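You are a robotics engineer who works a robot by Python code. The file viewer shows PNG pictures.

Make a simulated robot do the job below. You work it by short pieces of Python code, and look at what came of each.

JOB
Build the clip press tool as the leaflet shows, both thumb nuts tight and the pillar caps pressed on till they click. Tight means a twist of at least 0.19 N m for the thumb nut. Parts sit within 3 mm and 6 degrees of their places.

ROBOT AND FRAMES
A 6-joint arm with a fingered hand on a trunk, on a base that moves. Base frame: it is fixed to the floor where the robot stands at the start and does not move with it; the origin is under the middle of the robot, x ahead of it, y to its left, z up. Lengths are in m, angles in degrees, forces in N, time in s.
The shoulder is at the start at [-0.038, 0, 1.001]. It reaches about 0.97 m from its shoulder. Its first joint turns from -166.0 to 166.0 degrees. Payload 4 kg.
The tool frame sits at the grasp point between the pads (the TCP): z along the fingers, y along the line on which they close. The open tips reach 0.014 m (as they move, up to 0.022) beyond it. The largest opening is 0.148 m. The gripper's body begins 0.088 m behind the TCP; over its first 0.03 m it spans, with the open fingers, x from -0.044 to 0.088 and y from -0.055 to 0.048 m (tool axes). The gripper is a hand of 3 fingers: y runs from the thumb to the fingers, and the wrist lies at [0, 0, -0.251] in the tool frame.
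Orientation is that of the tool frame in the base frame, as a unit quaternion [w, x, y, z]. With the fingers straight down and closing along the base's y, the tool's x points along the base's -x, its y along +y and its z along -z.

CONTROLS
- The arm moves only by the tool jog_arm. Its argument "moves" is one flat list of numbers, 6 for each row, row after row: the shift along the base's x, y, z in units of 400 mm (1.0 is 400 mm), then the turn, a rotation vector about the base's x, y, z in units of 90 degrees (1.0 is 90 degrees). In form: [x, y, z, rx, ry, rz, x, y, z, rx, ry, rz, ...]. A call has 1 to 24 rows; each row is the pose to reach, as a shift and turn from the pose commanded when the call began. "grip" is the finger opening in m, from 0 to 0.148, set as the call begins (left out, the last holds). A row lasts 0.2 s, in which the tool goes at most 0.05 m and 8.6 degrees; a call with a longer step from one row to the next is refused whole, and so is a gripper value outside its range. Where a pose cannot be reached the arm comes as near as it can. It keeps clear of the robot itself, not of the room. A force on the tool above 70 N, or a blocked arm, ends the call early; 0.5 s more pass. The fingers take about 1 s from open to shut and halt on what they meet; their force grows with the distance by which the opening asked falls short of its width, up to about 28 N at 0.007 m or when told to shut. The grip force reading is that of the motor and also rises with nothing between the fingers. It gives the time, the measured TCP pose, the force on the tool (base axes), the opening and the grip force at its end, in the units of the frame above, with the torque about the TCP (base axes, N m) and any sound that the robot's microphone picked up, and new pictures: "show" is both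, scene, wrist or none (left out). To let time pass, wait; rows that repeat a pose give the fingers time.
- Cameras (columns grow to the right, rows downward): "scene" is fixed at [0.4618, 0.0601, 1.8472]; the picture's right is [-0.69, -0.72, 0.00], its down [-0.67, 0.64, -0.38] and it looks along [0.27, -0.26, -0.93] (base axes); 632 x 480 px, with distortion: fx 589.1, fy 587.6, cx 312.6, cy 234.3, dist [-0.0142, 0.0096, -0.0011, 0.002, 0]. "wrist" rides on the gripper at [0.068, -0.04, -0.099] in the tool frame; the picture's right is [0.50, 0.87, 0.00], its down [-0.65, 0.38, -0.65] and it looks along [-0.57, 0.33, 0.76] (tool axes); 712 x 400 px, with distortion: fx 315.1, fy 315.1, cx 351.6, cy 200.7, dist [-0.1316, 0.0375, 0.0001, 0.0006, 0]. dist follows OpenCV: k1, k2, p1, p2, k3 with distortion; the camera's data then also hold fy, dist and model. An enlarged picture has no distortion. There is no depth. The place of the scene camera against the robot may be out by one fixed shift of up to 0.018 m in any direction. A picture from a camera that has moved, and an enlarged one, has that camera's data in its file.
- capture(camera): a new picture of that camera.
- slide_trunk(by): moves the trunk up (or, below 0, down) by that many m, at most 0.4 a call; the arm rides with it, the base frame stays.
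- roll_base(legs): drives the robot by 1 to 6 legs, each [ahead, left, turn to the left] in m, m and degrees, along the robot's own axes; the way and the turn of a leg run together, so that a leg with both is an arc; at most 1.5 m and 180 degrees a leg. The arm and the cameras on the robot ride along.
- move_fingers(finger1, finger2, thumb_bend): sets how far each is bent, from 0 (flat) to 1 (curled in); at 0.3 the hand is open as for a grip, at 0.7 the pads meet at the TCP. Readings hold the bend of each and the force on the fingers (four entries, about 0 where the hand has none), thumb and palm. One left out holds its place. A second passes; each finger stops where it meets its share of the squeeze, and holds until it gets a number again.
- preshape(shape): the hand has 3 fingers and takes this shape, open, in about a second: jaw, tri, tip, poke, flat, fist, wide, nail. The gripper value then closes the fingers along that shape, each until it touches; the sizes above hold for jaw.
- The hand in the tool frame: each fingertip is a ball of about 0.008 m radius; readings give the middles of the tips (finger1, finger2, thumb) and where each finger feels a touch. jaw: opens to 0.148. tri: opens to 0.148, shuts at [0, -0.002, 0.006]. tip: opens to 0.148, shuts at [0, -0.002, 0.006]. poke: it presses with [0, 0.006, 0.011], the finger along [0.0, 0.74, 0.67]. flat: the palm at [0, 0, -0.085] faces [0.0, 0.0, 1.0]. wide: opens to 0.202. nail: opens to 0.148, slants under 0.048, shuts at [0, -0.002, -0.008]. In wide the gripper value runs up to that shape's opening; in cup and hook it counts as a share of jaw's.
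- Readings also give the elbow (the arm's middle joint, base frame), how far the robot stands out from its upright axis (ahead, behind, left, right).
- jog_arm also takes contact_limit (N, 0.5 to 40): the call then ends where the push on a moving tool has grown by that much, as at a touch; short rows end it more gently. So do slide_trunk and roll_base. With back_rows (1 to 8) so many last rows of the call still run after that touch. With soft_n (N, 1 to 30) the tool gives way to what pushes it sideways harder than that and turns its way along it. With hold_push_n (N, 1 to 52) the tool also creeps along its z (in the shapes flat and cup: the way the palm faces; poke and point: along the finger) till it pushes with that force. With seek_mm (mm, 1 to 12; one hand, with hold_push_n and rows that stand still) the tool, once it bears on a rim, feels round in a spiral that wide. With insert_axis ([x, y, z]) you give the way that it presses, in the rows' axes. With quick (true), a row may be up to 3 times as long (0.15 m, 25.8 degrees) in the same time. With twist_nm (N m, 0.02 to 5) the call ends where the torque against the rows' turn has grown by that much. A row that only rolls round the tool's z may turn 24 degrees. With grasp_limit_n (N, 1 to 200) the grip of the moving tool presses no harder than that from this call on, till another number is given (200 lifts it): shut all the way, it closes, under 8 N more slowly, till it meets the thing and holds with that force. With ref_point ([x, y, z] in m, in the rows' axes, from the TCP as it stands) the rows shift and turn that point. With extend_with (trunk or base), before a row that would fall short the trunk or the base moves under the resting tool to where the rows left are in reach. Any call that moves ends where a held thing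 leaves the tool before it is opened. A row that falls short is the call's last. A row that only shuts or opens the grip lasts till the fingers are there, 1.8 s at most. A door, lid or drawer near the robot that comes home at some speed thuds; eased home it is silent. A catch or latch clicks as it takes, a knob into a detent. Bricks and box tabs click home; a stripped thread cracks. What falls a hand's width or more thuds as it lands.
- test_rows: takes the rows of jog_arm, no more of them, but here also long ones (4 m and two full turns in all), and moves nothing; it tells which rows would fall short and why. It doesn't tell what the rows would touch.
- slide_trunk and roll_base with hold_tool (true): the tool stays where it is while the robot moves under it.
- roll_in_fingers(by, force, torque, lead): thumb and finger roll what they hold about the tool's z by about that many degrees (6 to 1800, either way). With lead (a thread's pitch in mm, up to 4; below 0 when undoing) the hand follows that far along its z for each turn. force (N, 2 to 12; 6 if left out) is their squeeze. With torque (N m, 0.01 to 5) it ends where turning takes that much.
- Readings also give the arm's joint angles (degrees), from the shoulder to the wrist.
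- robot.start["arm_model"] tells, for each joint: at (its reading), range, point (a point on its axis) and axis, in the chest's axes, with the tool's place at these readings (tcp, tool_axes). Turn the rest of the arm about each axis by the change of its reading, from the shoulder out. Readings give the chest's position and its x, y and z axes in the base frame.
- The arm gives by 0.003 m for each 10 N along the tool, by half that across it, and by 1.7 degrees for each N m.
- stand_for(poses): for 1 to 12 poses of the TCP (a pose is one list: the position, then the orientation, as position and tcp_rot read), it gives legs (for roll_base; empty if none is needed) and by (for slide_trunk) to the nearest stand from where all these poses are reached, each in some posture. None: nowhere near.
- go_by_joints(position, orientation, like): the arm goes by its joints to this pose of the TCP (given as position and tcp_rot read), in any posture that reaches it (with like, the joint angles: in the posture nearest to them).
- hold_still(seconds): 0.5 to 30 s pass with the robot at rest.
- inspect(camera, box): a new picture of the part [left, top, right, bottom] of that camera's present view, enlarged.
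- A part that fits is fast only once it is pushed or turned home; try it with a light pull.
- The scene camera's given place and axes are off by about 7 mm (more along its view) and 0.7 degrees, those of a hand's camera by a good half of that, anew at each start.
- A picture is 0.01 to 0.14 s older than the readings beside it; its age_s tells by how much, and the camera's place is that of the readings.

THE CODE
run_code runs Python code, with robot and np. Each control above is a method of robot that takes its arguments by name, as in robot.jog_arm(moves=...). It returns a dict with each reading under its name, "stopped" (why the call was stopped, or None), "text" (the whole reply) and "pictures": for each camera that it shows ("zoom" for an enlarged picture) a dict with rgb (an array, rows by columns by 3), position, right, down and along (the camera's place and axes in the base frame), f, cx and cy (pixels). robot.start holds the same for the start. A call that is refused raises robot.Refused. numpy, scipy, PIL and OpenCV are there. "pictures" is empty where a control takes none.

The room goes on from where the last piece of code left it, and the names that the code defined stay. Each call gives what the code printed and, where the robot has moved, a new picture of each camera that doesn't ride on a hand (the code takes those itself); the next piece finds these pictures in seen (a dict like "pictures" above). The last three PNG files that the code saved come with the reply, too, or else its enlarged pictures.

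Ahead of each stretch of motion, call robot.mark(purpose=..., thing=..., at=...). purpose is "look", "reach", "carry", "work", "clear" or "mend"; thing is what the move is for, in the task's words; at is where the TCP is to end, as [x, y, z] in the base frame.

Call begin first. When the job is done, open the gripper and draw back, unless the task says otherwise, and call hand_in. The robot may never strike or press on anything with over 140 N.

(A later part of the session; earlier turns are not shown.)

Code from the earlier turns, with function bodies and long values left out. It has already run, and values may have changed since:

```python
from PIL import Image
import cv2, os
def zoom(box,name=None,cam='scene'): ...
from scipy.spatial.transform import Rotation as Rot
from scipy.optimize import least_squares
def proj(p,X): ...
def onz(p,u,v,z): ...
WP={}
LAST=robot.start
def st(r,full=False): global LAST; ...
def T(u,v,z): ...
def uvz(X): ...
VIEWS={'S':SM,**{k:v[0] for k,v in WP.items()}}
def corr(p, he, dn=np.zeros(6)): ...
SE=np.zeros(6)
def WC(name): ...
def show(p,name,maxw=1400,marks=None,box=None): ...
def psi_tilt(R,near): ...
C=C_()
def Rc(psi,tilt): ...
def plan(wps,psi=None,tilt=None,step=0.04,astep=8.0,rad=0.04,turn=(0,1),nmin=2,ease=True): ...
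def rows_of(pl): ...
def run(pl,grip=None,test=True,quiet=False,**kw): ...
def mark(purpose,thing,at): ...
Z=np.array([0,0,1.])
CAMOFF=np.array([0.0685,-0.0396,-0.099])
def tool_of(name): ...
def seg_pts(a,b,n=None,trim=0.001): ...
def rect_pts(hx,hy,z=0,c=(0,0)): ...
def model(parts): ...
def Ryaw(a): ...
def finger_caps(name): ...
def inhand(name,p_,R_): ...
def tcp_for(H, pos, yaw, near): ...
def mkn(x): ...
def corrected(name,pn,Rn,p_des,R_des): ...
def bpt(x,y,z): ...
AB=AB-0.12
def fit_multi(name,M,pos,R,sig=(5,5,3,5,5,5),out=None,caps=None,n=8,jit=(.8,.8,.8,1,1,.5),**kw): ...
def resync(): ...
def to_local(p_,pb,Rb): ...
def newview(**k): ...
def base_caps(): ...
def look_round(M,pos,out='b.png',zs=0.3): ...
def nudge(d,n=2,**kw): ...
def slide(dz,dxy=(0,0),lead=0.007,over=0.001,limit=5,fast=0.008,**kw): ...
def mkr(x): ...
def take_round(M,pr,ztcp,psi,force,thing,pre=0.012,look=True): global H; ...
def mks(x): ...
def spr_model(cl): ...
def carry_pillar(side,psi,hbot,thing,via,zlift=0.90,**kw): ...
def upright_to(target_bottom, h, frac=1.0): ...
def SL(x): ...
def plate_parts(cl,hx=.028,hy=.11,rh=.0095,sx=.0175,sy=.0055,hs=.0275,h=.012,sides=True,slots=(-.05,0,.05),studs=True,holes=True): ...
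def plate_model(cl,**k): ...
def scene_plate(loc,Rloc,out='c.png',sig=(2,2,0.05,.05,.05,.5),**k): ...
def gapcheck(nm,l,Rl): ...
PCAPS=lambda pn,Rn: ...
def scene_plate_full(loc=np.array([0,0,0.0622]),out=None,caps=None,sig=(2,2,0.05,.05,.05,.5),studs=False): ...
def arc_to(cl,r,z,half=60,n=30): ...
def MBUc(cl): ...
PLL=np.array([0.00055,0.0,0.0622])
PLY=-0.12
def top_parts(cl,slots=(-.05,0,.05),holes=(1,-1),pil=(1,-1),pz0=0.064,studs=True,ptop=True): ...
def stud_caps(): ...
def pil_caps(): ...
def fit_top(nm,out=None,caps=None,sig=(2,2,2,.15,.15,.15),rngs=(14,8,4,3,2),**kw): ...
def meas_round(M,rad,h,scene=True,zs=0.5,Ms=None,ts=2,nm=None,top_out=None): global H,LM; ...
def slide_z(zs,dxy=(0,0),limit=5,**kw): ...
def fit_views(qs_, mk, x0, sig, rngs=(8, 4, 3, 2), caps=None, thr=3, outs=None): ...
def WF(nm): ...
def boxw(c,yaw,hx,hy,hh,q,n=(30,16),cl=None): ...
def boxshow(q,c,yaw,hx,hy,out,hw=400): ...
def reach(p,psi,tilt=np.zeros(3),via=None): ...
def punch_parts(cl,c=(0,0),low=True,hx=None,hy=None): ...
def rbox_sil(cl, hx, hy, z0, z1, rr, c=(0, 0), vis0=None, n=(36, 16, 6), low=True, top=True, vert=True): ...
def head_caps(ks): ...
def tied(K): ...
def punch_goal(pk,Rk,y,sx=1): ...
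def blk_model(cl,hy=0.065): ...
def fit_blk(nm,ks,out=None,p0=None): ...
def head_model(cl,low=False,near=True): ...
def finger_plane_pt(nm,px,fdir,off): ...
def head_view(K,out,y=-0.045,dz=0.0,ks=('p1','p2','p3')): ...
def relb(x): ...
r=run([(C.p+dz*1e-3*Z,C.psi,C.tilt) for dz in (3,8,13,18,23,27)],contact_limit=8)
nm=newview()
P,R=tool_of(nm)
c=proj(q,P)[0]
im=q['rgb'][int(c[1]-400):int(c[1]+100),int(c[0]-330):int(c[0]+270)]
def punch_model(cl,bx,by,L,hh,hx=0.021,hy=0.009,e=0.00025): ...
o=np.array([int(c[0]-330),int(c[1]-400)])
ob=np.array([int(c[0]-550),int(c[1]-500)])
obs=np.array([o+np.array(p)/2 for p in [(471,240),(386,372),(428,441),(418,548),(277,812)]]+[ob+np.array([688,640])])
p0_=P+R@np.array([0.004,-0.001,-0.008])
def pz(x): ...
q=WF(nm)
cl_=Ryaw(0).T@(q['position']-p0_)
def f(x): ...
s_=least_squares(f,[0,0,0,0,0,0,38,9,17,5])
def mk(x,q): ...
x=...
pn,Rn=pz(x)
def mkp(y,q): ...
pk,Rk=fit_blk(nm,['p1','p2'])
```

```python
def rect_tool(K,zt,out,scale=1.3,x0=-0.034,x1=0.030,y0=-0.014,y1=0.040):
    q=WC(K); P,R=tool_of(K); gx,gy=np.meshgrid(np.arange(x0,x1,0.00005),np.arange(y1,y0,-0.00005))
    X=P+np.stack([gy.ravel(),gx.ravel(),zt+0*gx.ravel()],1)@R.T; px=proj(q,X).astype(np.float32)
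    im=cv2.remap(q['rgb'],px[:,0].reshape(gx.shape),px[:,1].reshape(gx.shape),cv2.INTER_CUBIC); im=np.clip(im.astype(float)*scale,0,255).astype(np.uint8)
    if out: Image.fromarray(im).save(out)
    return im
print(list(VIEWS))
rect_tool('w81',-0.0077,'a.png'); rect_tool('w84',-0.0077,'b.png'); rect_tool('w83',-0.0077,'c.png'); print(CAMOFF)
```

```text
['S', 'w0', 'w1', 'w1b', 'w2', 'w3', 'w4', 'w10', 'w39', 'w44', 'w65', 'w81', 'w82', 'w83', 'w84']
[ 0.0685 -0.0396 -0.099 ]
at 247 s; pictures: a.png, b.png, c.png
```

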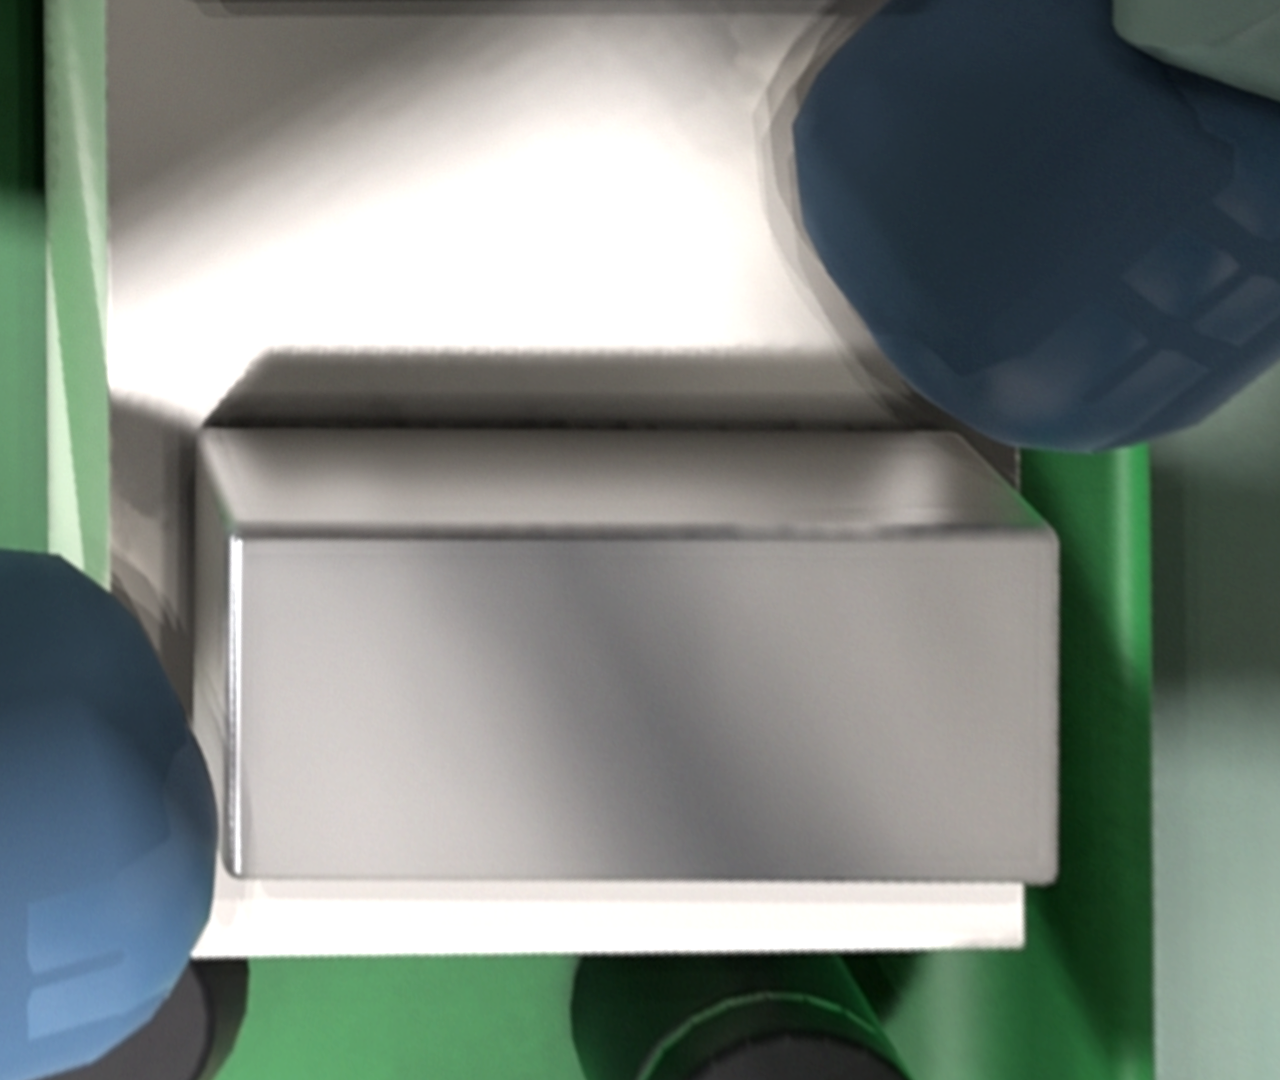

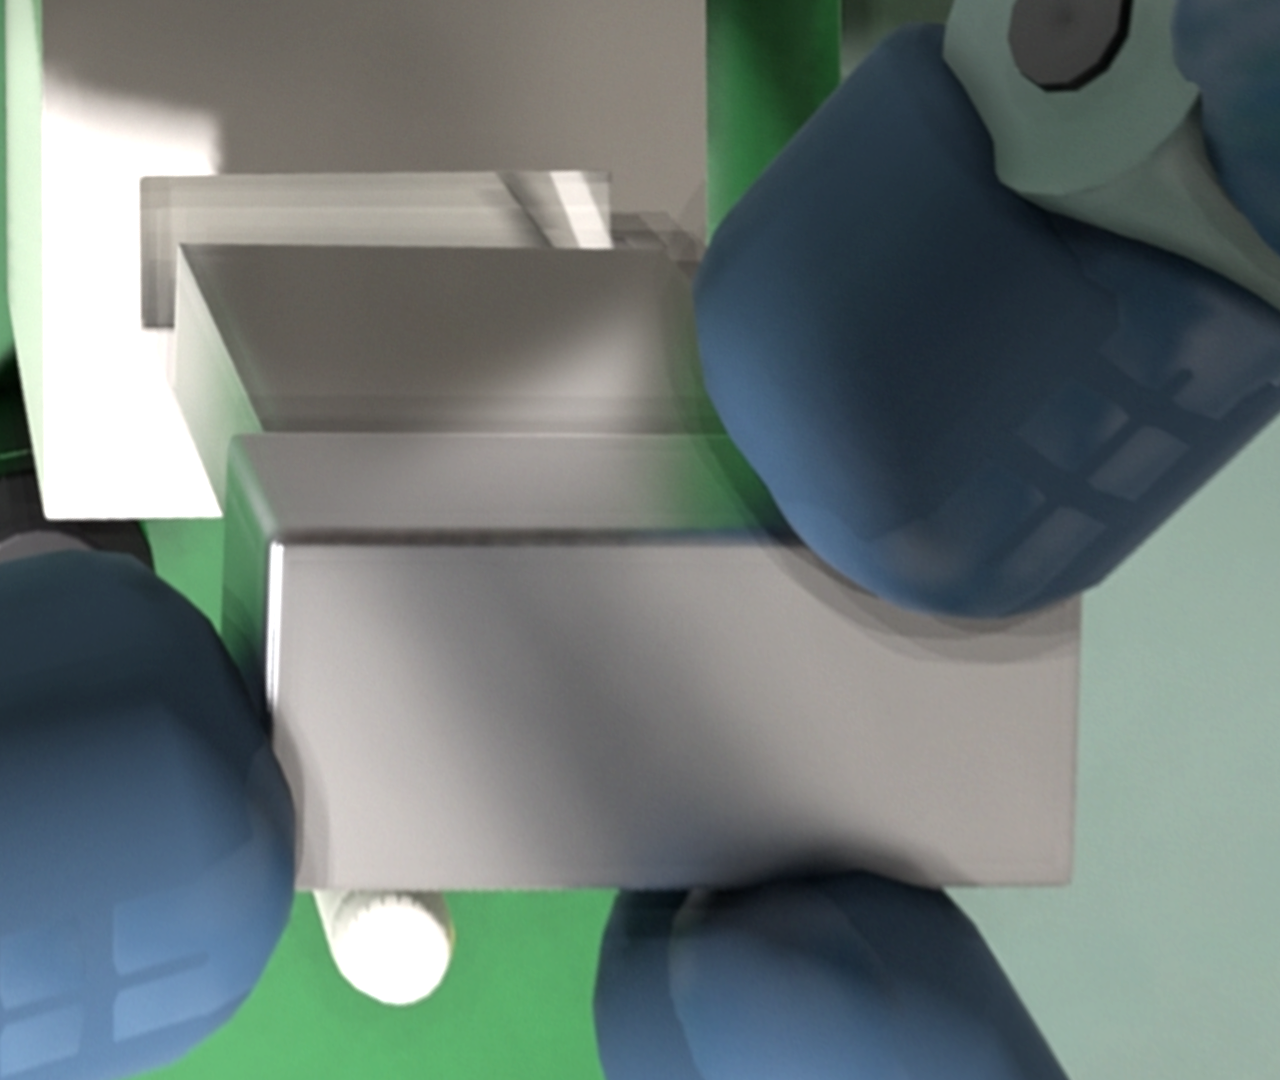

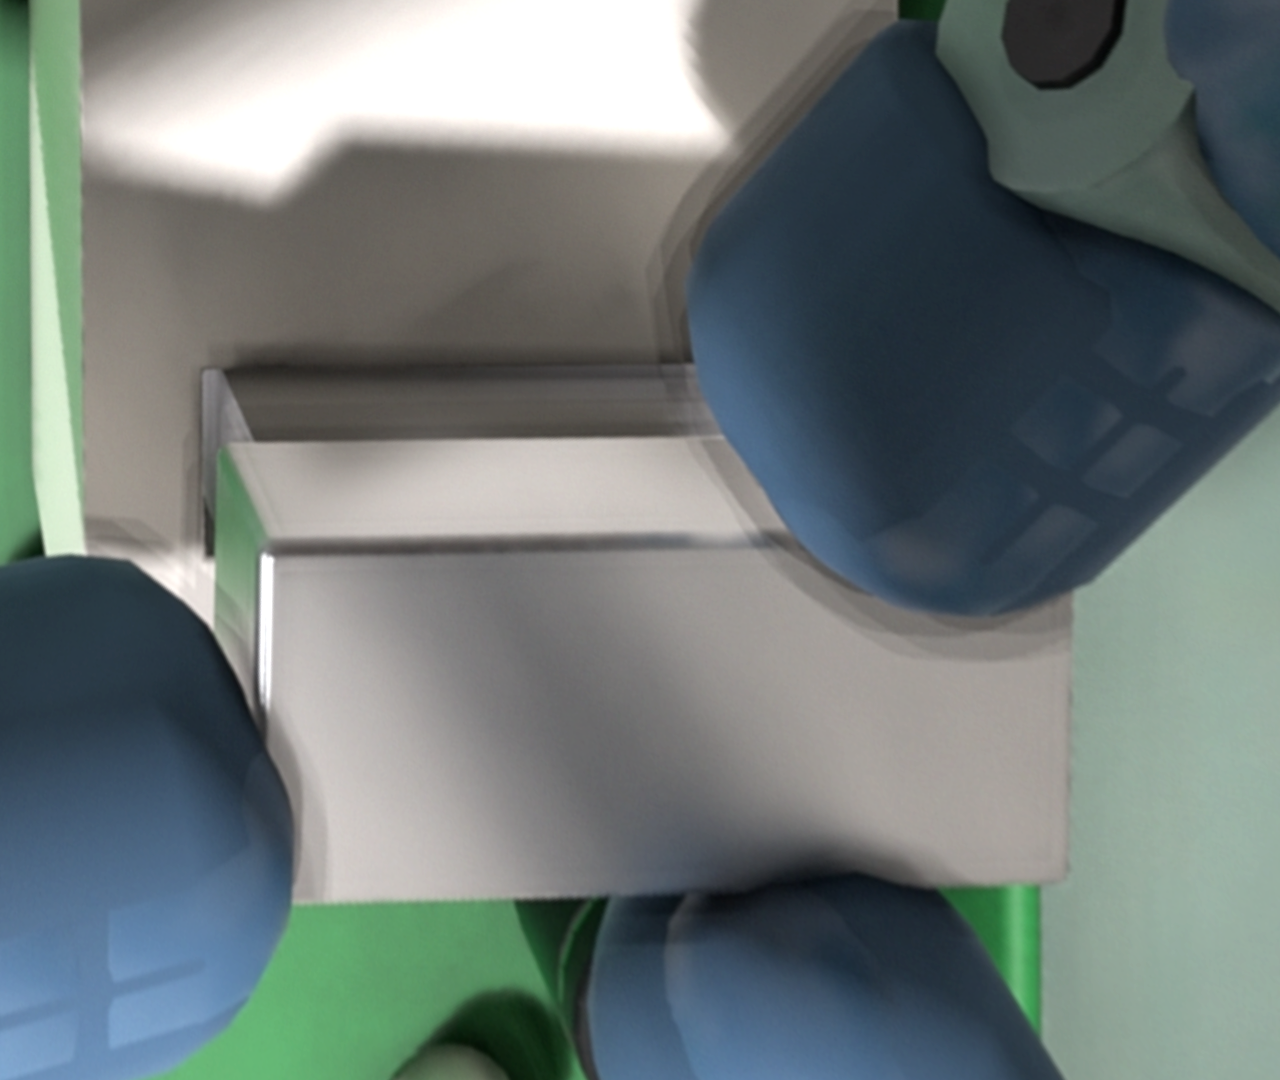

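```python
def rp(K,zt,px,x0=-0.034,y1=0.040):
    P,R=tool_of(K); px=np.atleast_2d(np.array(px,float)); X=P+np.stack([y1-px[:,1]*0.00005,x0+px[:,0]*0.00005,zt+0*px[:,0]],1)@R.T; return proj(WC(K),X)
# corner picks (line intersections) in the rectified views
o81=rp('w81',-0.0077,[(236,532),(1058,534),(1058,883),(236,877),(199,427),(957,431)])
o84=rp('w84',-0.0077,[(277,536),(1082,538),(1071,885),(268,889),(230,433),(179,243),(174,386)])
q81=WF('w81'); a_,b_=fit_blk('w81',['p1','p2','p3'])
def hc(hx,hy,hh,e): return np.array([(-hx,hy,0),(hx,hy,0),(hx,-hy,0),(-hx,-hy,0),(-hx-e,hy+e,-hh),(hx+e,hy+e,-hh)])*1e-3
def f(x):
    c_=a_+b_@np.array([x[0]*1e-3,-0.045+x[1]*1e-3,x[5]*1e-3]); R_=Rot.from_euler('z',x[2],degrees=True).as_matrix()@b_
    return np.r_[(proj(q81,c_+hc(x[3],x[4],x[5],x[6])@R_.T)-o81).ravel(),(x[6]-0.1)/0.1]
s1=least_squares(f,[0,0,0,20.7,8.7,9,0.1]); print(s1.x.round(2),s1.fun.round(1))
hx_,hy_,hh_,e_=s1.x[3:7]
for fixL in (None,38,39,40):
    def f(x):
        p_,R_=pz(x); L=x[6]; X=np.r_[hc(hx_,hy_,hh_,e_)[:5],np.array([(-x[7],x[8],-L),(-x[7],-x[8],-L)])*1e-3]
        return np.r_[(proj(q,p_+X@R_.T)-o84).ravel(),(x[7]-17)/0.15,(x[8]-5)/0.1,(L-(fixL or 39))/(0.01 if fixL else 3)]
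    s2=least_squares(f,[0,0,0,0,0,0,39,17,5]); print(fixL,s2.x.round(2),s2.fun.round(1)); pn,Rn=pz(s2.x); inhand(nm,pn,Rn); print('  bottom in tool',R.T@(pn-Rn[:,2]*s2.x[6]*1e-3-P)*1000)
```

```text
score 0.91 fit w81 uvz [0.9205 0.3336 0.856 ] dx [ 0.01 -0.18  0.    0.01  0.02  0.02] sd [0.04 0.8  0.12 0.14 0.07 0.06] n 114 med 0.17 inl 0.96
[ 0.69  2.16 -0.84 20.65  8.64  8.79  0.11] [ 0.   0.1 -0.3  0.4  0.2 -0.8 -1.1  0.1  0.8  0.3  0.5 -0.3  0.1]
None [ 1.09  0.15 -0.66 -0.78  2.48 -1.69 38.28 16.94  4.98] [-0.2  0.3 -0.9  0.2  1.1  0.1 -0.4 -0.4  0.7 -0.1 -0.3 -0.3 -0.   0.2 -0.4 -0.2 -0.2]
in hand mm [ 4.1401  0.0845 -7.3402] axis z in tool [0.8574 2.6967] yaw 91.91
  bottom in tool [ 3.5673 -1.717  30.8883]
38 [ 1.06  0.19 -0.59 -0.6   2.55 -1.72 38.   16.95  4.97] [-0.2  0.5 -0.8  0.3  1.1 -0.1 -0.5 -0.5  0.7 -0.3 -0.2 -0.2 -0.1  0.3 -0.3 -0.3  0. ]
in hand mm [ 4.1866  0.0601 -7.4034] axis z in tool [0.6736 2.755 ] yaw 91.94
  bottom in tool [ 3.7398 -1.7671 30.5501]
39 [ 1.15  0.03 -0.82 -1.25  2.32 -1.62 39.   16.91  4.98] [-0.1 -0.2 -1.3 -0.1  1.2  0.6 -0.1 -0.1  0.6  0.2 -0.4 -0.5  0.1  0.1 -0.6 -0.2 -0. ]
in hand mm [ 4.0212  0.1468 -7.1779] axis z in tool [1.3313 2.5438] yaw 91.85
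  bottom in tool [ 3.115  -1.5847 31.7729]
40 [ 1.23 -0.13 -1.03 -1.88  2.11 -1.52 40.   16.88  4.99] [-0.1 -0.8 -1.8 -0.6  1.3  1.4  0.3  0.2  0.4  0.7 -0.5 -0.7  0.3 -0.2 -0.8 -0.1 -0. ]
in hand mm [ 3.8653  0.2282 -6.9638] axis z in tool [1.9616 2.3348] yaw 91.76
  bottom in tool [ 2.4958 -1.4017 32.9792]
at 247 s; pictures: none, as the robot has not moved
```

```python
PL_=0.038
def f(x):
    p_,R_=pz(x); X=np.r_[hc(hx_,hy_,hh_,e_)[:5],np.array([(-17,5,-38),(-17,-5,-38)])*1e-3]
    return (proj(q,p_+X@R_.T)-o84).ravel()
s2=least_squares(f,np.zeros(6)); pn,Rn=pz(s2.x); H=inhand(nm,pn,Rn)
def punch_model(cl,bx=0.017,by=0.005,L=0.038,hh=0.00879,X=0.02065,Y=0.00864,e=0.00011):
    sx=np.sign(cl[0]); sy=np.sign(cl[1]); parts=[]
    parts.append(seg_pts((-X,-sy*Y,0),(X,-sy*Y,0),40,trim=0.0015)); parts.append(seg_pts((-sx*X,-Y,0),(-sx*X,Y,0),24,trim=0.0012))
    parts.append(seg_pts((-X,sy*(Y+e),-hh),(X,sy*(Y+e),-hh),40,trim=0.0015)); parts.append(seg_pts((sx*(X+e),-Y,-hh),(sx*(X+e),Y,-hh),18,trim=0.0012))
    parts.append(seg_pts((-bx,sy*by,-L),(bx,sy*by,-L),40)); parts.append(seg_pts((sx*bx,-by,-L),(sx*bx,by,-L),14))
    parts.append(seg_pts((sx*bx,sy*by,-L),(sx*bx,sy*by,-0.018),22)); parts.append(seg_pts((sx*bx,-sy*by,-L),(sx*bx,-sy*by,-0.027),12)); parts.append(seg_pts((-sx*bx,sy*by,-L),(-sx*bx,sy*by,-0.024),12))
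    return model(parts)
_fc=finger_caps
def finger_caps(name):
    r=WP[name][1]
    if r['shape']!='nail' or r['fingertips'][0][2]>-0.003: return _fc(name)
    P,R=tool_of(name); caps=[]
    for t,a in zip(r['fingertips'],[30,150,270]):
        e=np.array([np.cos(np.radians(a)),np.sin(np.radians(a)),0]); t=np.array(t); rr=float(t@e)
        W=[P+R@x for x in (t,t+e*0.0205+np.array([0,0,-0.009]),e*(0.065-(0.032-rr)*0.45)+np.array([0,0,-0.047]),e*0.036+np.array([0,0,-0.088]))]
        caps+=[(W[0],W[1],0.0105),(W[1],W[2],0.012),(W[2],W[3],0.0125)]
    return caps
SLOTYAW=AB+PLY
def slot(y,h=0.0): return PLL+Rot.from_euler('z',PLY,degrees=True).apply([0,y,h])
def carry_punch(y,near=-90,flip=0,hov=0.005):
    g,ps,tl=tcp_for(H,bpt(*slot(y,hov+PL_)),SLOTYAW+flip,near); mark('carry','punch',g-(hov+0.023)*Z)
    u_,v_,z_=uvz(g); p0_=uvz(C.p)
    pl=plan([T(p0_[0],p0_[1],0.925),T(0.86,0.10,0.978),T(u_,v_,0.982),g+0.003*Z],ps,tl*np.array([1,1,0]),rad=[0.02,0.06,0.012],step=0.04,turn=(0.05,0.85))
    return run(pl+[(g+0.001*Z,ps,pl[-1][2]),(g,ps,pl[-1][2])])
def meas_punch(y,sig=(1.5,1.5,1,2,2,2),slots=None,show_=True):
    global H,LM
    nm=newview(); P,R=tool_of(nm); q=WC(nm)
    pn,Rn=P+R@H[0],R@H[1]; M=punch_model(Rn.T@(q['position']-pn))
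    pn,Rn=fit_multi(nm,M,pn,Rn,sig=sig,out='b.png',jit=(.3,.3,.3,.5,.5,.5),n=6)
    caps=[(pn+Rn@np.array([-.015,0,z]),pn+Rn@np.array([.015,0,z]),r_) for z,r_ in((-.004,.011),(-.015,.007),(-.024,.007),(-.033,.0065))]
    pb,Rb=fit_top(nm,'a.png',caps=caps+pil_caps()*0,sig=(2,2,2,.12,.12,.12),**({} if slots is None else dict(slots=slots)))
    H=inhand(nm,pn,Rn); bot=to_local(pn-PL_*Rn[:,2],pb,Rb)-slot(y)
    Rr=Rb.T@Rn; ax=np.degrees(Rr[:2,2]); yw=(np.degrees(np.arctan2(Rr[1,0],Rr[0,0]))-PLY+90)%180-90
    print('>> blade bottom rel slot mm',(bot*1000).round(2),'axis lean deg',ax.round(2),'yaw',round(yw,2),'ff',LAST['finger forces'][:5])
    LM=dict(nm=nm,pb=pb,Rb=Rb,pn=pn,Rn=Rn,bot=bot,yw=yw)
    if show_:
        c=proj(q,pn-0.03*Rn[:,2])[0]; sl=pb+(slot(y)+np.array([(.0175,.0054,0),(-.0175,.0054,0),(-.0175,-.0054,0),(.0175,-.0054,0)]))@Rb.T
        show(q,'c.png',marks={'s':sl},box=(c[0]-380,c[1]-300,c[0]+380,c[1]+330))
    return bot
def punch_to(y,h,dxy=(0,0)):
    nm,pb,Rb,pn,Rn,yw=[LM[k] for k in('nm','pb','Rb','pn','Rn','yw')]
    Rr=Rb.T@Rn; yaw=np.degrees(np.arctan2(Rr[1,0],Rr[0,0]))-yw
    return corrected(nm,pn,Rn,pb+Rb@(slot(y,h+PL_)+np.r_[dxy,0]),Rb@Rot.from_euler('z',yaw,degrees=True).as_matrix())
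TKW=dict(holes=(),pz0=0.073); TCAPS=[(bpt(0,s_*.09,0.064),bpt(0,s_*.09,0.066),0.0135) for s_ in(1,-1)]
r=carry_punch(-0.05)
bot=meas_punch(-0.05)
```

```text
in hand mm [ 4.1526  0.0762 -7.3563] axis z in tool [0.6631 2.6876] yaw 91.9
t 250.5 stop stopped in row 18: the held thing left the tool; the commanded pose is now the measured one | uvz [ 0.8079 -0.217   0.9574] F [-0.7, 0.0, -1.3] T [-0.02, 0.01, 0.04] w 0.0207 gf 11.6 
    stopped in row 18: the held thing left the tool; the commanded pose is now the measured one
score 0.24 fit w85 uvz [ 0.8079 -0.2135  0.9636] dx [-0.06 -0.03  0.02  0.05 -0.07 -0.05] sd [0.18 0.48 0.65 0.39 0.27 0.37] n 153 med 0.97 inl 0.5
fit w85 uvz [ 0.8132 -0.164   0.8376] dx [ 1.6   0.46 -0.3  -0.03  0.04  0.04] sd [0.13 0.12 0.14 0.1  0.11 0.05] n 292 med 0.39 inl 0.77
in hand mm [ 3.9248 -1.2253 -7.4393] axis z in tool [-0.8854  2.1726] yaw 91.7
>> blade bottom rel slot mm [-4.71  1.56 25.77] axis lean deg [-0.12 -1.81] yaw 0.16 ff [10.5, 9.9, 0.0, 0.0, 0.0]
at 267 s; pictures: scene, b.png, a.png, c.png
```

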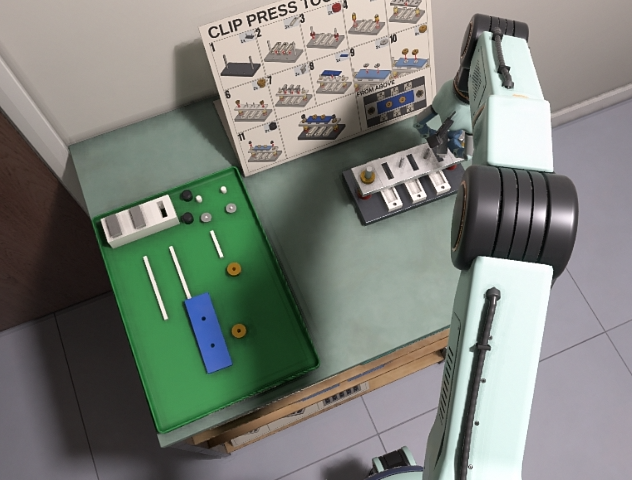

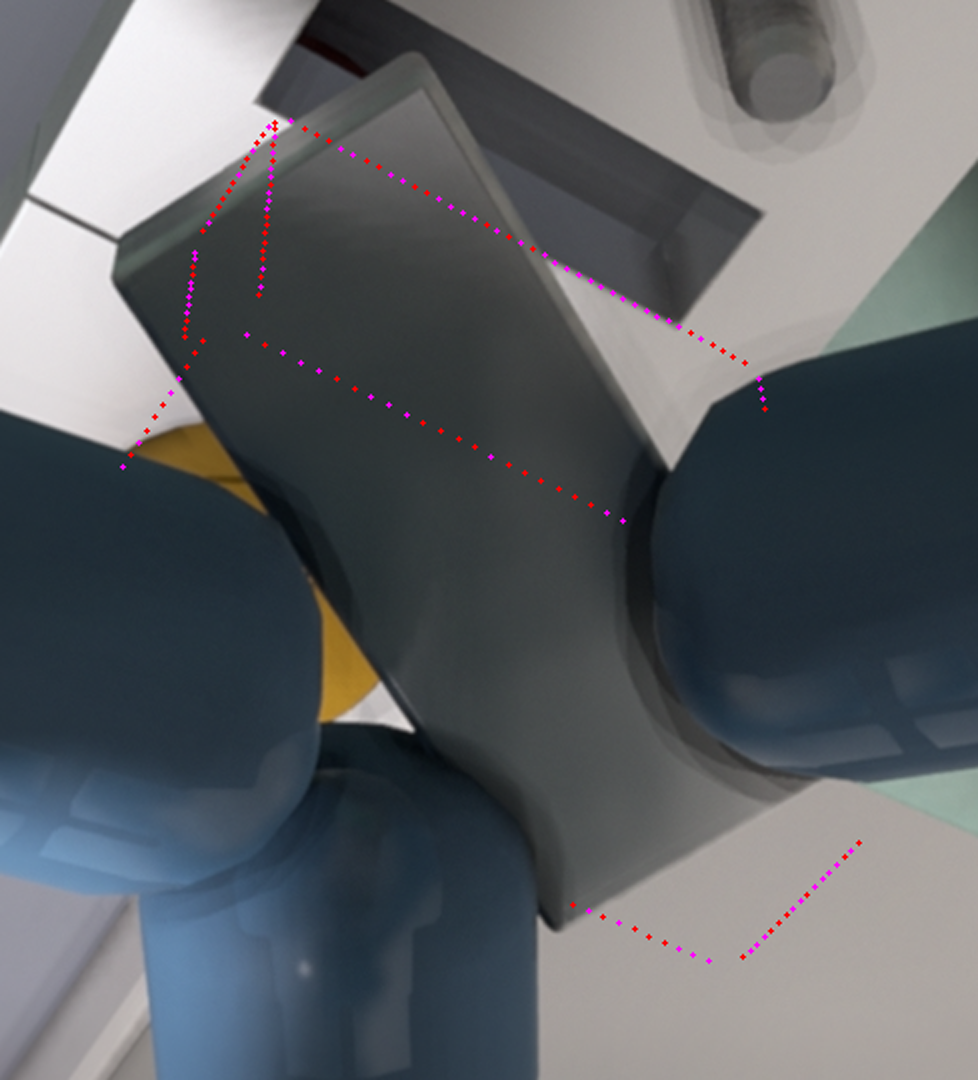

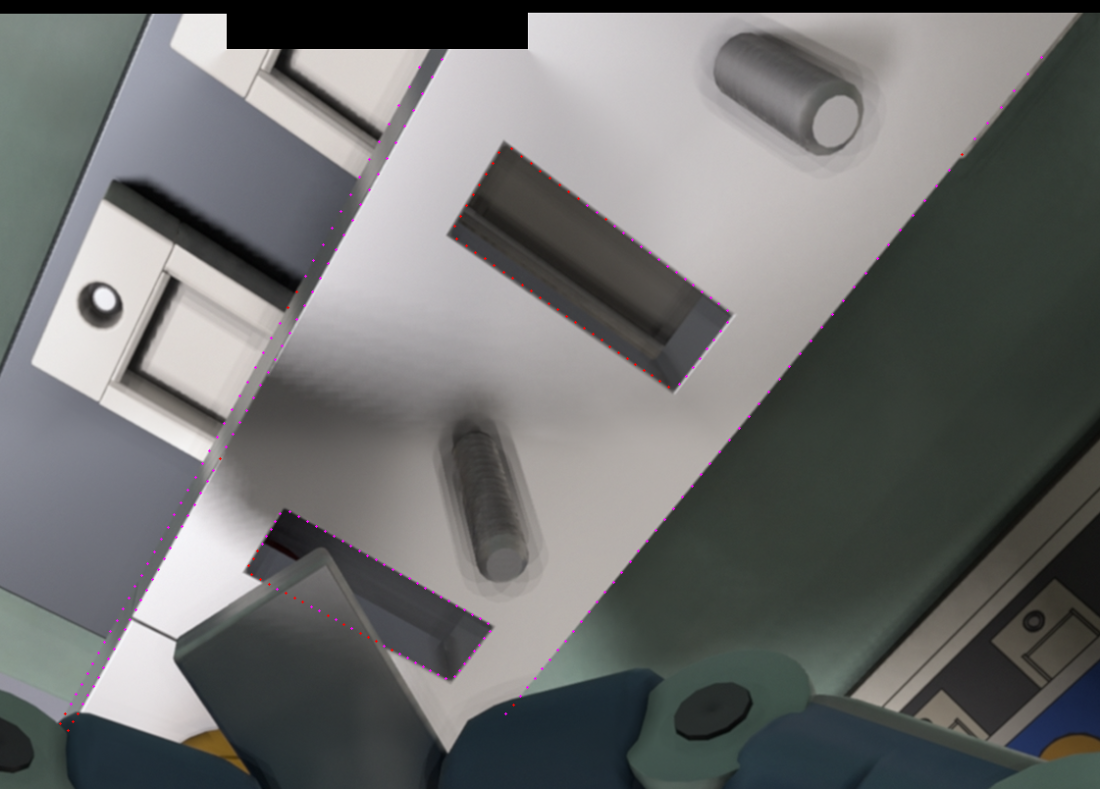

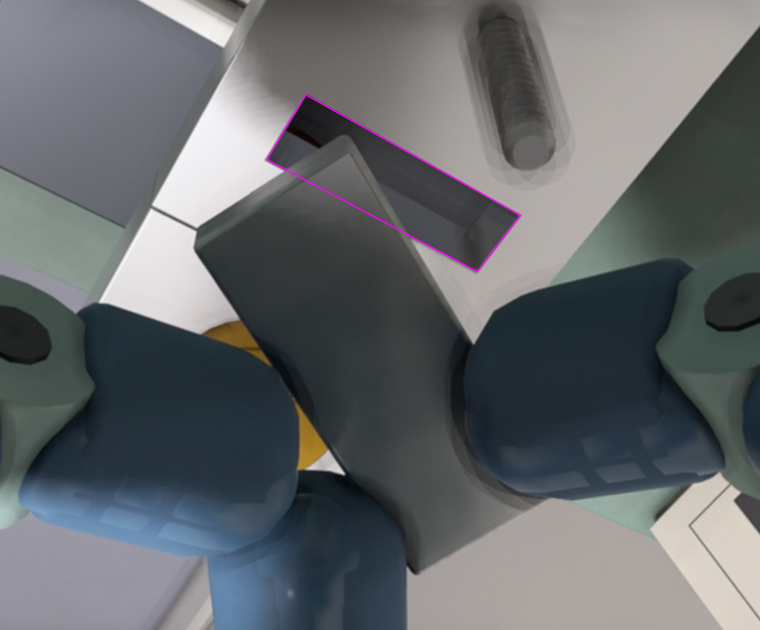

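```python
r=robot.hold_still(seconds=0.5); st(r); print(r['fingertips'],r['finger forces'],r.get('touch'),r['bend'])
p=robot.capture(camera='wrist')['pictures']['wrist']
Image.fromarray(cv2.resize(p['rgb'],None,fx=2,fy=2,interpolation=cv2.INTER_CUBIC)).save('a.png')
z=zoom([405,110,475,180],'b.png')
show(WC('w85'),'c.png')
```

```text
t 269.4 stop None | uvz [ 0.8082 -0.2169  0.9575] F [0.3, -0.3, -1.6] T [-0.02, 0.0, 0.01] w 0.0168 gf 12.0 
[[0.0178, 0.0089, -0.0071], [-0.0083, -0.0046, -0.0117], [-0.0002, -0.0176, -0.012]] [11.0, 10.1, 0.1, 0.0, 0.0, 0.0] [[0.0157, 0.0029, -0.0001], [-0.0007, -0.003, -0.003], None] [0.69, 0.76, 0.56]
at 272 s; pictures: scene, a.png, b.png, c.png
```

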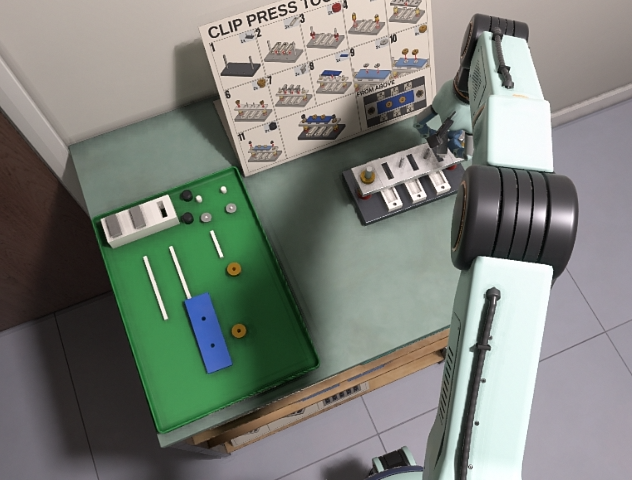

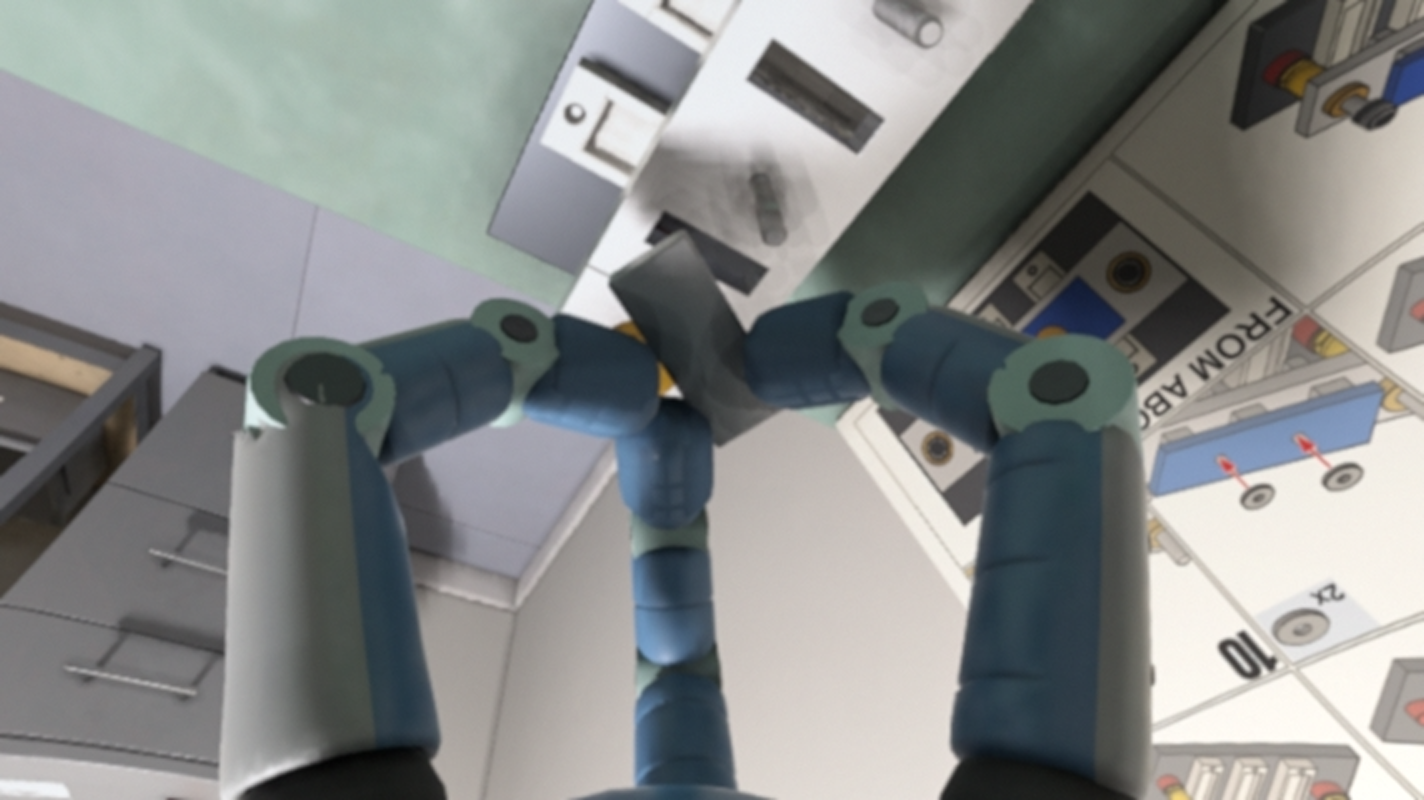

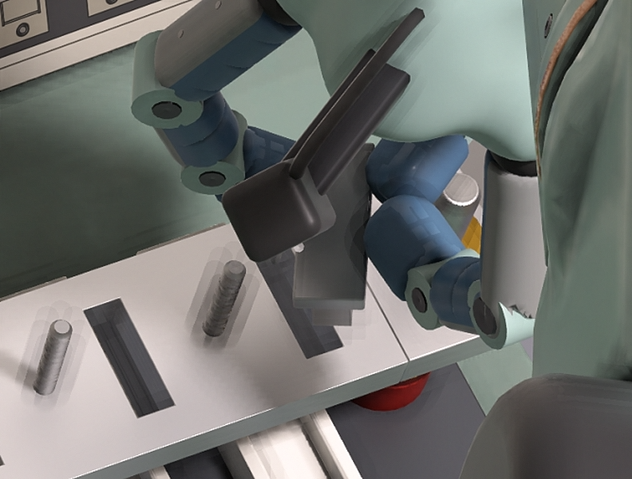

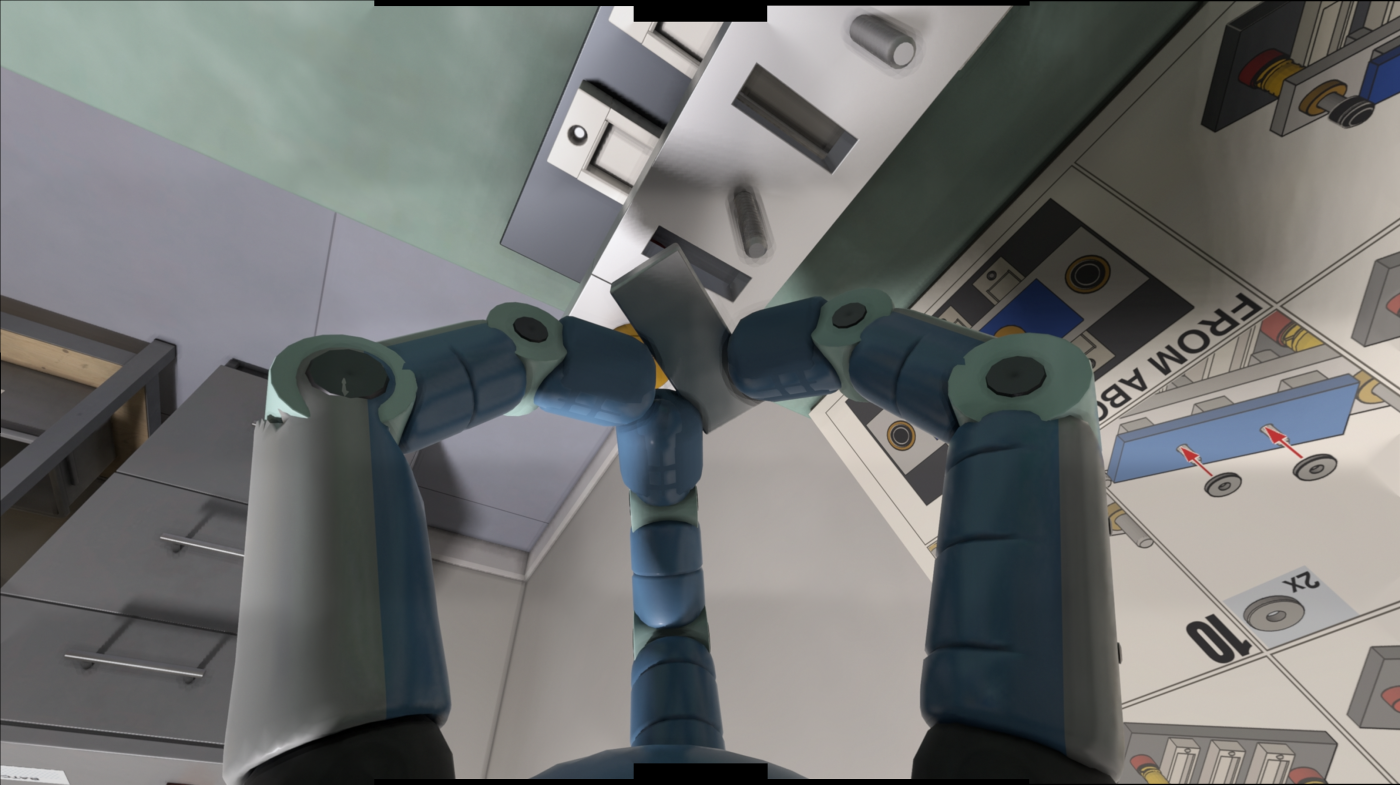

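```python
q=WF('w85'); P,R=tool_of('w85'); S=q['rgb'].shape[1]/1400; print(S)
x0,y0=int(590*S),int(230*S); im=q['rgb'][y0:y0+500,x0:x0+450]
Image.fromarray(cv2.resize(np.clip(im.astype(float)*2.0,0,255).astype(np.uint8),None,fx=2,fy=2,interpolation=cv2.INTER_CUBIC)).save('a.png')
zs=corr(z,SE); Image.fromarray(cv2.resize(np.clip(z['rgb'][120:380,240:440].astype(float)*1.5,0,255).astype(np.uint8),None,fx=4,fy=4,interpolation=cv2.INTER_CUBIC)).save('b.png'); print(x0,y0,z['rgb'].shape)
```

```text
2.297857142857143
1355 528 (479, 632, 3)
at 272 s; pictures: a.png, b.png
```

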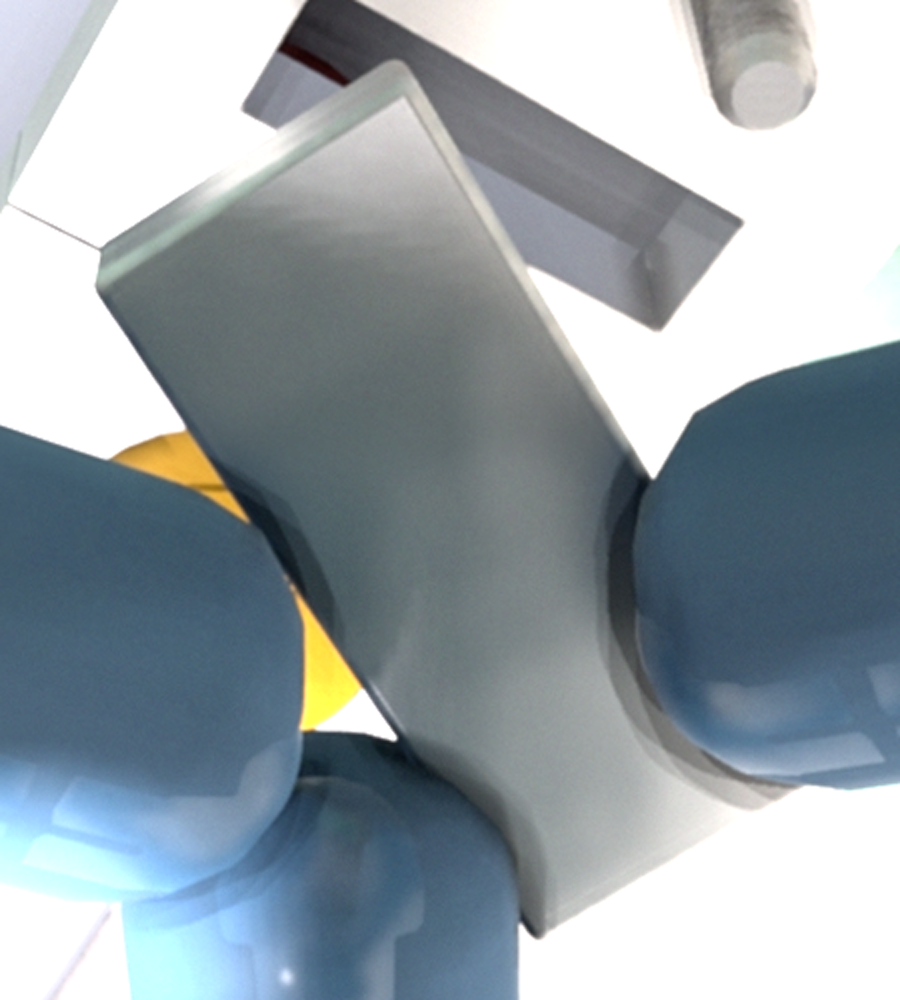

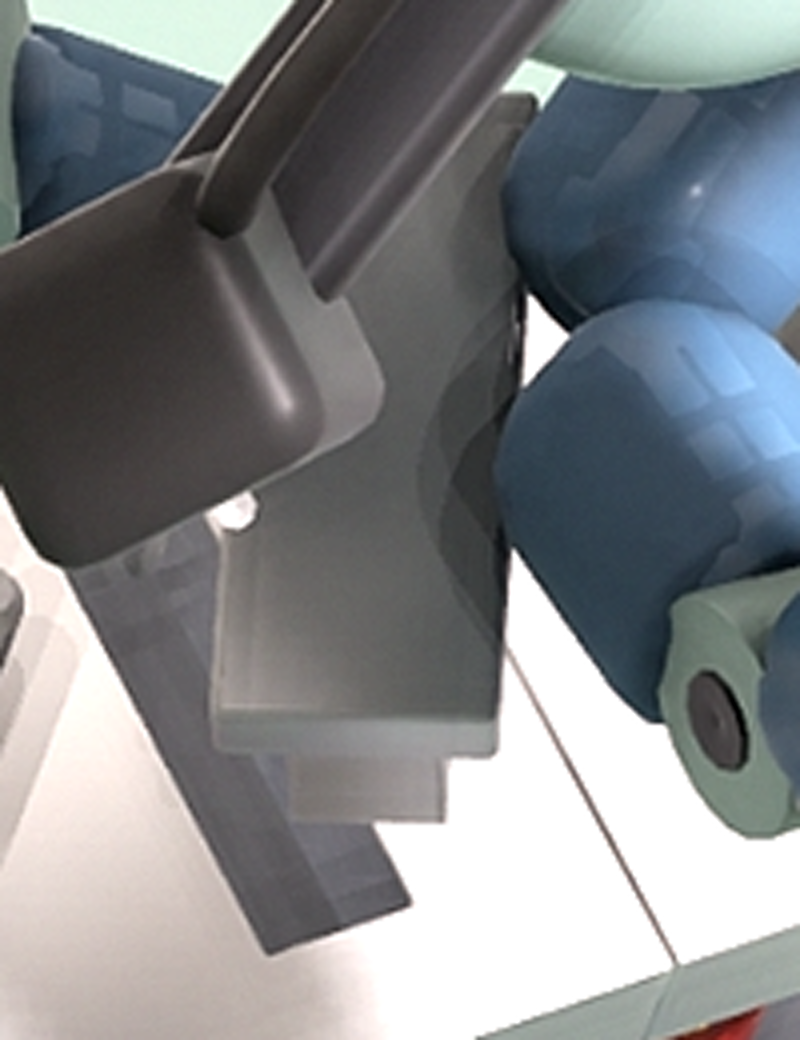

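```python
pb,Rb=LM['pb'],LM['Rb']
ow=np.array([x0,y0])+np.array([(409,92),(99,288),(540,937),(400,59),(103,250)])/2
os_=np.array([240,120])+np.array([(219,714),(498,714),(535,95),(214,751),(495,756),(292,822),(446,821)])/4
HX,HY,HH=20.65,8.64,8.79
Xw=np.array([(-HX,HY,0),(-HX,-HY,0),(HX,-HY,0),(-HX-.1,HY+.1,-HH),(-HX-.1,-HY-.1,-HH)])*1e-3
Xs=np.array([(-HX,HY,0),(-HX,-HY,0),(HX,-HY,0),(-HX-.1,HY+.1,-HH),(-HX-.1,-HY-.1,-HH),(-17,5,-38),(-17,-5,-38)])*1e-3
def loc(x): return np.array(x[:3])*1e-3,Rot.from_euler('ZYX',x[3:6],degrees=True).as_matrix()
def f(x):
    l,Rl=loc(x); return np.r_[(proj(q,pb+(l+Xw@Rl.T)@Rb.T)-ow).ravel(),0.7*(proj(zs,SL(l+Xs@Rl.T))-os_).ravel()]
s2=least_squares(f,[0,-45,120,-25,-15,0]); print(s2.x.round(2),s2.fun.round(1))
l,Rl=loc(s2.x); pn,Rn=pb+Rb@l,Rb@Rl; H=inhand('w85',pn,Rn)
print('blade corners local',((l+np.array([(17,5,-38),(-17,5,-38),(-17,-5,-38),(17,-5,-38)])*1e-3@Rl.T)*1000).round(1))
print('axis',Rl[:,2],'long',Rl[:,0])
for t in r['fingertips']+r['touch'][:2]: print((Rn.T@(P+R@np.array(t)-pn)*1000).round(1))
print('TCP local',to_local(P,pb,Rb)*1000, psi_tilt(Rot.from_matrix(R),-90))
```

```text
[ -7.75 -43.37 119.53 -26.71 -14.25 -12.42] [ 0.1 -0.8 -0.1 -0.1 -0.1 -0.  -1.2  1.4  0.4 -0.2 -0.7 -1.1 -1.1  0.1 -0.5 -0.7  0.5 -0.4 -0.1 -0.  -0.6 -0.1 -0.5  0.8]
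in hand mm [10.1831 -4.7018 -1.0599] axis z in tool [18.2591 -4.0242] yaw 117.97
blade corners local [[ 13.9 -57.9  86.7]
 [-15.6 -43.1  78.3]
 [-20.4 -51.6  80.4]
 [  9.  -66.4  88.8]]
axis [-0.1181  0.3001  0.9466] long [ 0.8658 -0.4356  0.2461]
[ 9.6 11.7  7.2]
[ 10.9 -17.9   4.2]
[ -4.  -17.7   7.9]
[3.8 8.6 0.3]
[ 6.9 -8.6 -1.8]
TCP local [ -2.7039 -53.3943 118.502 ] (np.float64(-89.48013235169171), array([-0.0112, -2.4737,  0.0178]))
at 272 s; pictures: none, as the robot has not moved
```

```python
resync()
def pt_exact(Rt,near):
    ps,tl=psi_tilt(Rt,near)
    s=least_squares(lambda x:(Rc(x[0],np.array([x[1],x[2],0]))*Rt.inv()).as_rotvec(degrees=True),[ps,tl[0],tl[1]]); return s.x[0],np.array([s.x[1],s.x[2],0])
t1=np.array([3.8,8.6,0.0])*1e-3; t2=np.array([6.9,-8.6,-1.5])*1e-3
piv=(t1+t2)/2; axl=(t1-t2)/np.linalg.norm(t1-t2)
YT=-8; Rup=Rb@Rot.from_euler('z',YT,degrees=True).as_matrix()
a0=Rn@axl; a1=Rup@axl
# first yaw about the vertical, then the least turn that lays the nail axis as on the upright punch
Rz=Rot.from_euler('z',np.degrees(np.arctan2(a1[1],a1[0])-np.arctan2(a0[1],a0[0])),degrees=True); a0z=Rz.apply(a0); k=np.cross(a0z,a1)
dR=Rot.from_rotvec(k/np.linalg.norm(k)*np.arcsin(np.linalg.norm(k)))*Rz
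Rn1=dR.as_matrix()@Rn; print('after: ZYX',Rot.from_matrix(Rb.T@Rn1).as_euler('ZYX',degrees=True))
pivw=pn+Rn@piv
pivF=pb+Rb@np.array([0.0005,-0.0625,0.0622+0.038])+Rup@piv
corners=np.array([(17,5,-38),(-17,5,-38),(-17,-5,-38),(17,-5,-38)])*1e-3
low=((corners-piv)@Rn1.T); print('corners rel pivot',(low@Rb*1000).round(1))
piv1=pivF+Rup@np.array([-0.0115,0,0]); piv1[2]=(pb+Rb@np.array([0,-0.06,0.0622]))[2]-low[:,2].min()+0.004
Rcmd=Rc(C.psi,C.tilt); pl=[]
for f_ in (0.03,0.1,0.2,0.32,0.45,0.58,0.7,0.81,0.9,0.96,1):
    d=Rot.from_rotvec(dR.as_rotvec()*f_); ps,tl=pt_exact(d*Rcmd,C.psi)
    pl.append((C.p+(pivw+(piv1-pivw)*f_+d.apply(P-pivw)-P),ps,tl))
print(pl[-1][1],uvz(pl[-1][2]),to_local(piv1,pb,Rb)*1000); print(robot.test_rows(moves=rows_of(pl))['text'])
for t in r['fingertips']: print('tip local',to_local(piv1+dR.apply(P+R@np.array(t)-pivw),pb,Rb)*1000)
PL1=pl
```

```text
after: ZYX [ -9.2658 -11.772    2.2639]
corners rel pivot [[ 19.8   3.3 -33.9]
 [-13.1   8.7 -40.8]
 [-14.6  -1.2 -41.2]
 [ 18.2  -6.5 -34.3]]
-68.98506294211488 [16.215  -1.5709  0.    ] [ -5.5952 -61.6489 107.3767]
every row is in reach
fingertips at the last pose, as now bent (base frame): [[0.673, -0.5, 0.955], [0.661, -0.526, 0.951], [0.647, -0.518, 0.952]]
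tip local [ -1.39   -50.8188 116.4454]
tip local [ -4.0139 -80.1968 112.615 ]
tip local [-19.1238 -77.7594 113.2864]
at 274 s; pictures: scene
```

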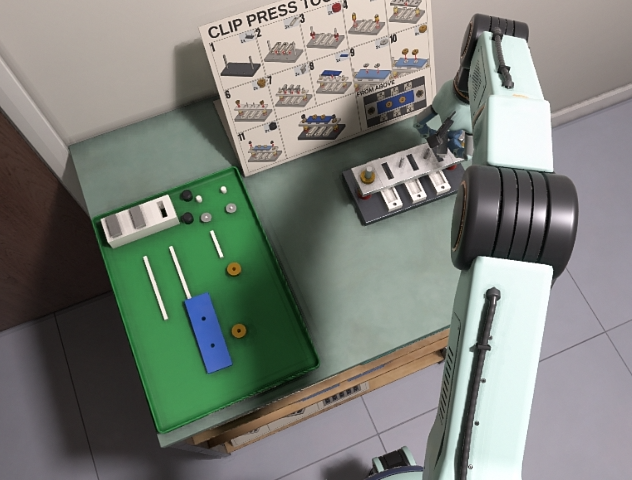

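```python
mark('mend','punch',PL1[-1][0]+T(0.0115,0,-0.009))
r=run(PL1,contact_limit=3); print(r['fingertips'],r['finger forces'],r.get('touch'))
zw=robot.inspect(camera='wrist',box=[250,60,450,260])['pictures']['zoom']; Image.fromarray(np.clip(zw['rgb'].astype(float)*1.4,0,255).astype(np.uint8)).resize((zw['rgb'].shape[1]*2,zw['rgb'].shape[0]*2),Image.BICUBIC).save('a.png')
z=zoom([410,120,470,165]); zs=corr(z,SE); Image.fromarray(cv2.resize(z['rgb'],None,fx=2,fy=2,interpolation=cv2.INTER_CUBIC)).save('b.png')
```

```text
t 277.6 stop None | uvz [ 0.8092 -0.2333  0.9411] F [0.6, 0.1, -1.7] T [-0.05, 0.02, -0.02] w 0.0164 gf 12.2 
    read-cmd mm [ 1.3379 -1.981  -1.953 ] psi -70.03 -68.99 tilt [16.1281 -1.692 ] j [37.7, 63.4, 0.0, 41.0, 17.5, 80.5, -62.7] chest z 1.1559
[[0.0178, 0.0089, -0.0071], [-0.0083, -0.0046, -0.0117], [-0.0002, -0.0176, -0.012]] [10.8, 10.4, 0.0, 0.1, 0.0, 0.0] [[0.0152, 0.002, 0.0017], [-0.0012, -0.003, -0.0032], None]
at 280 s; pictures: scene, a.png, b.png
```

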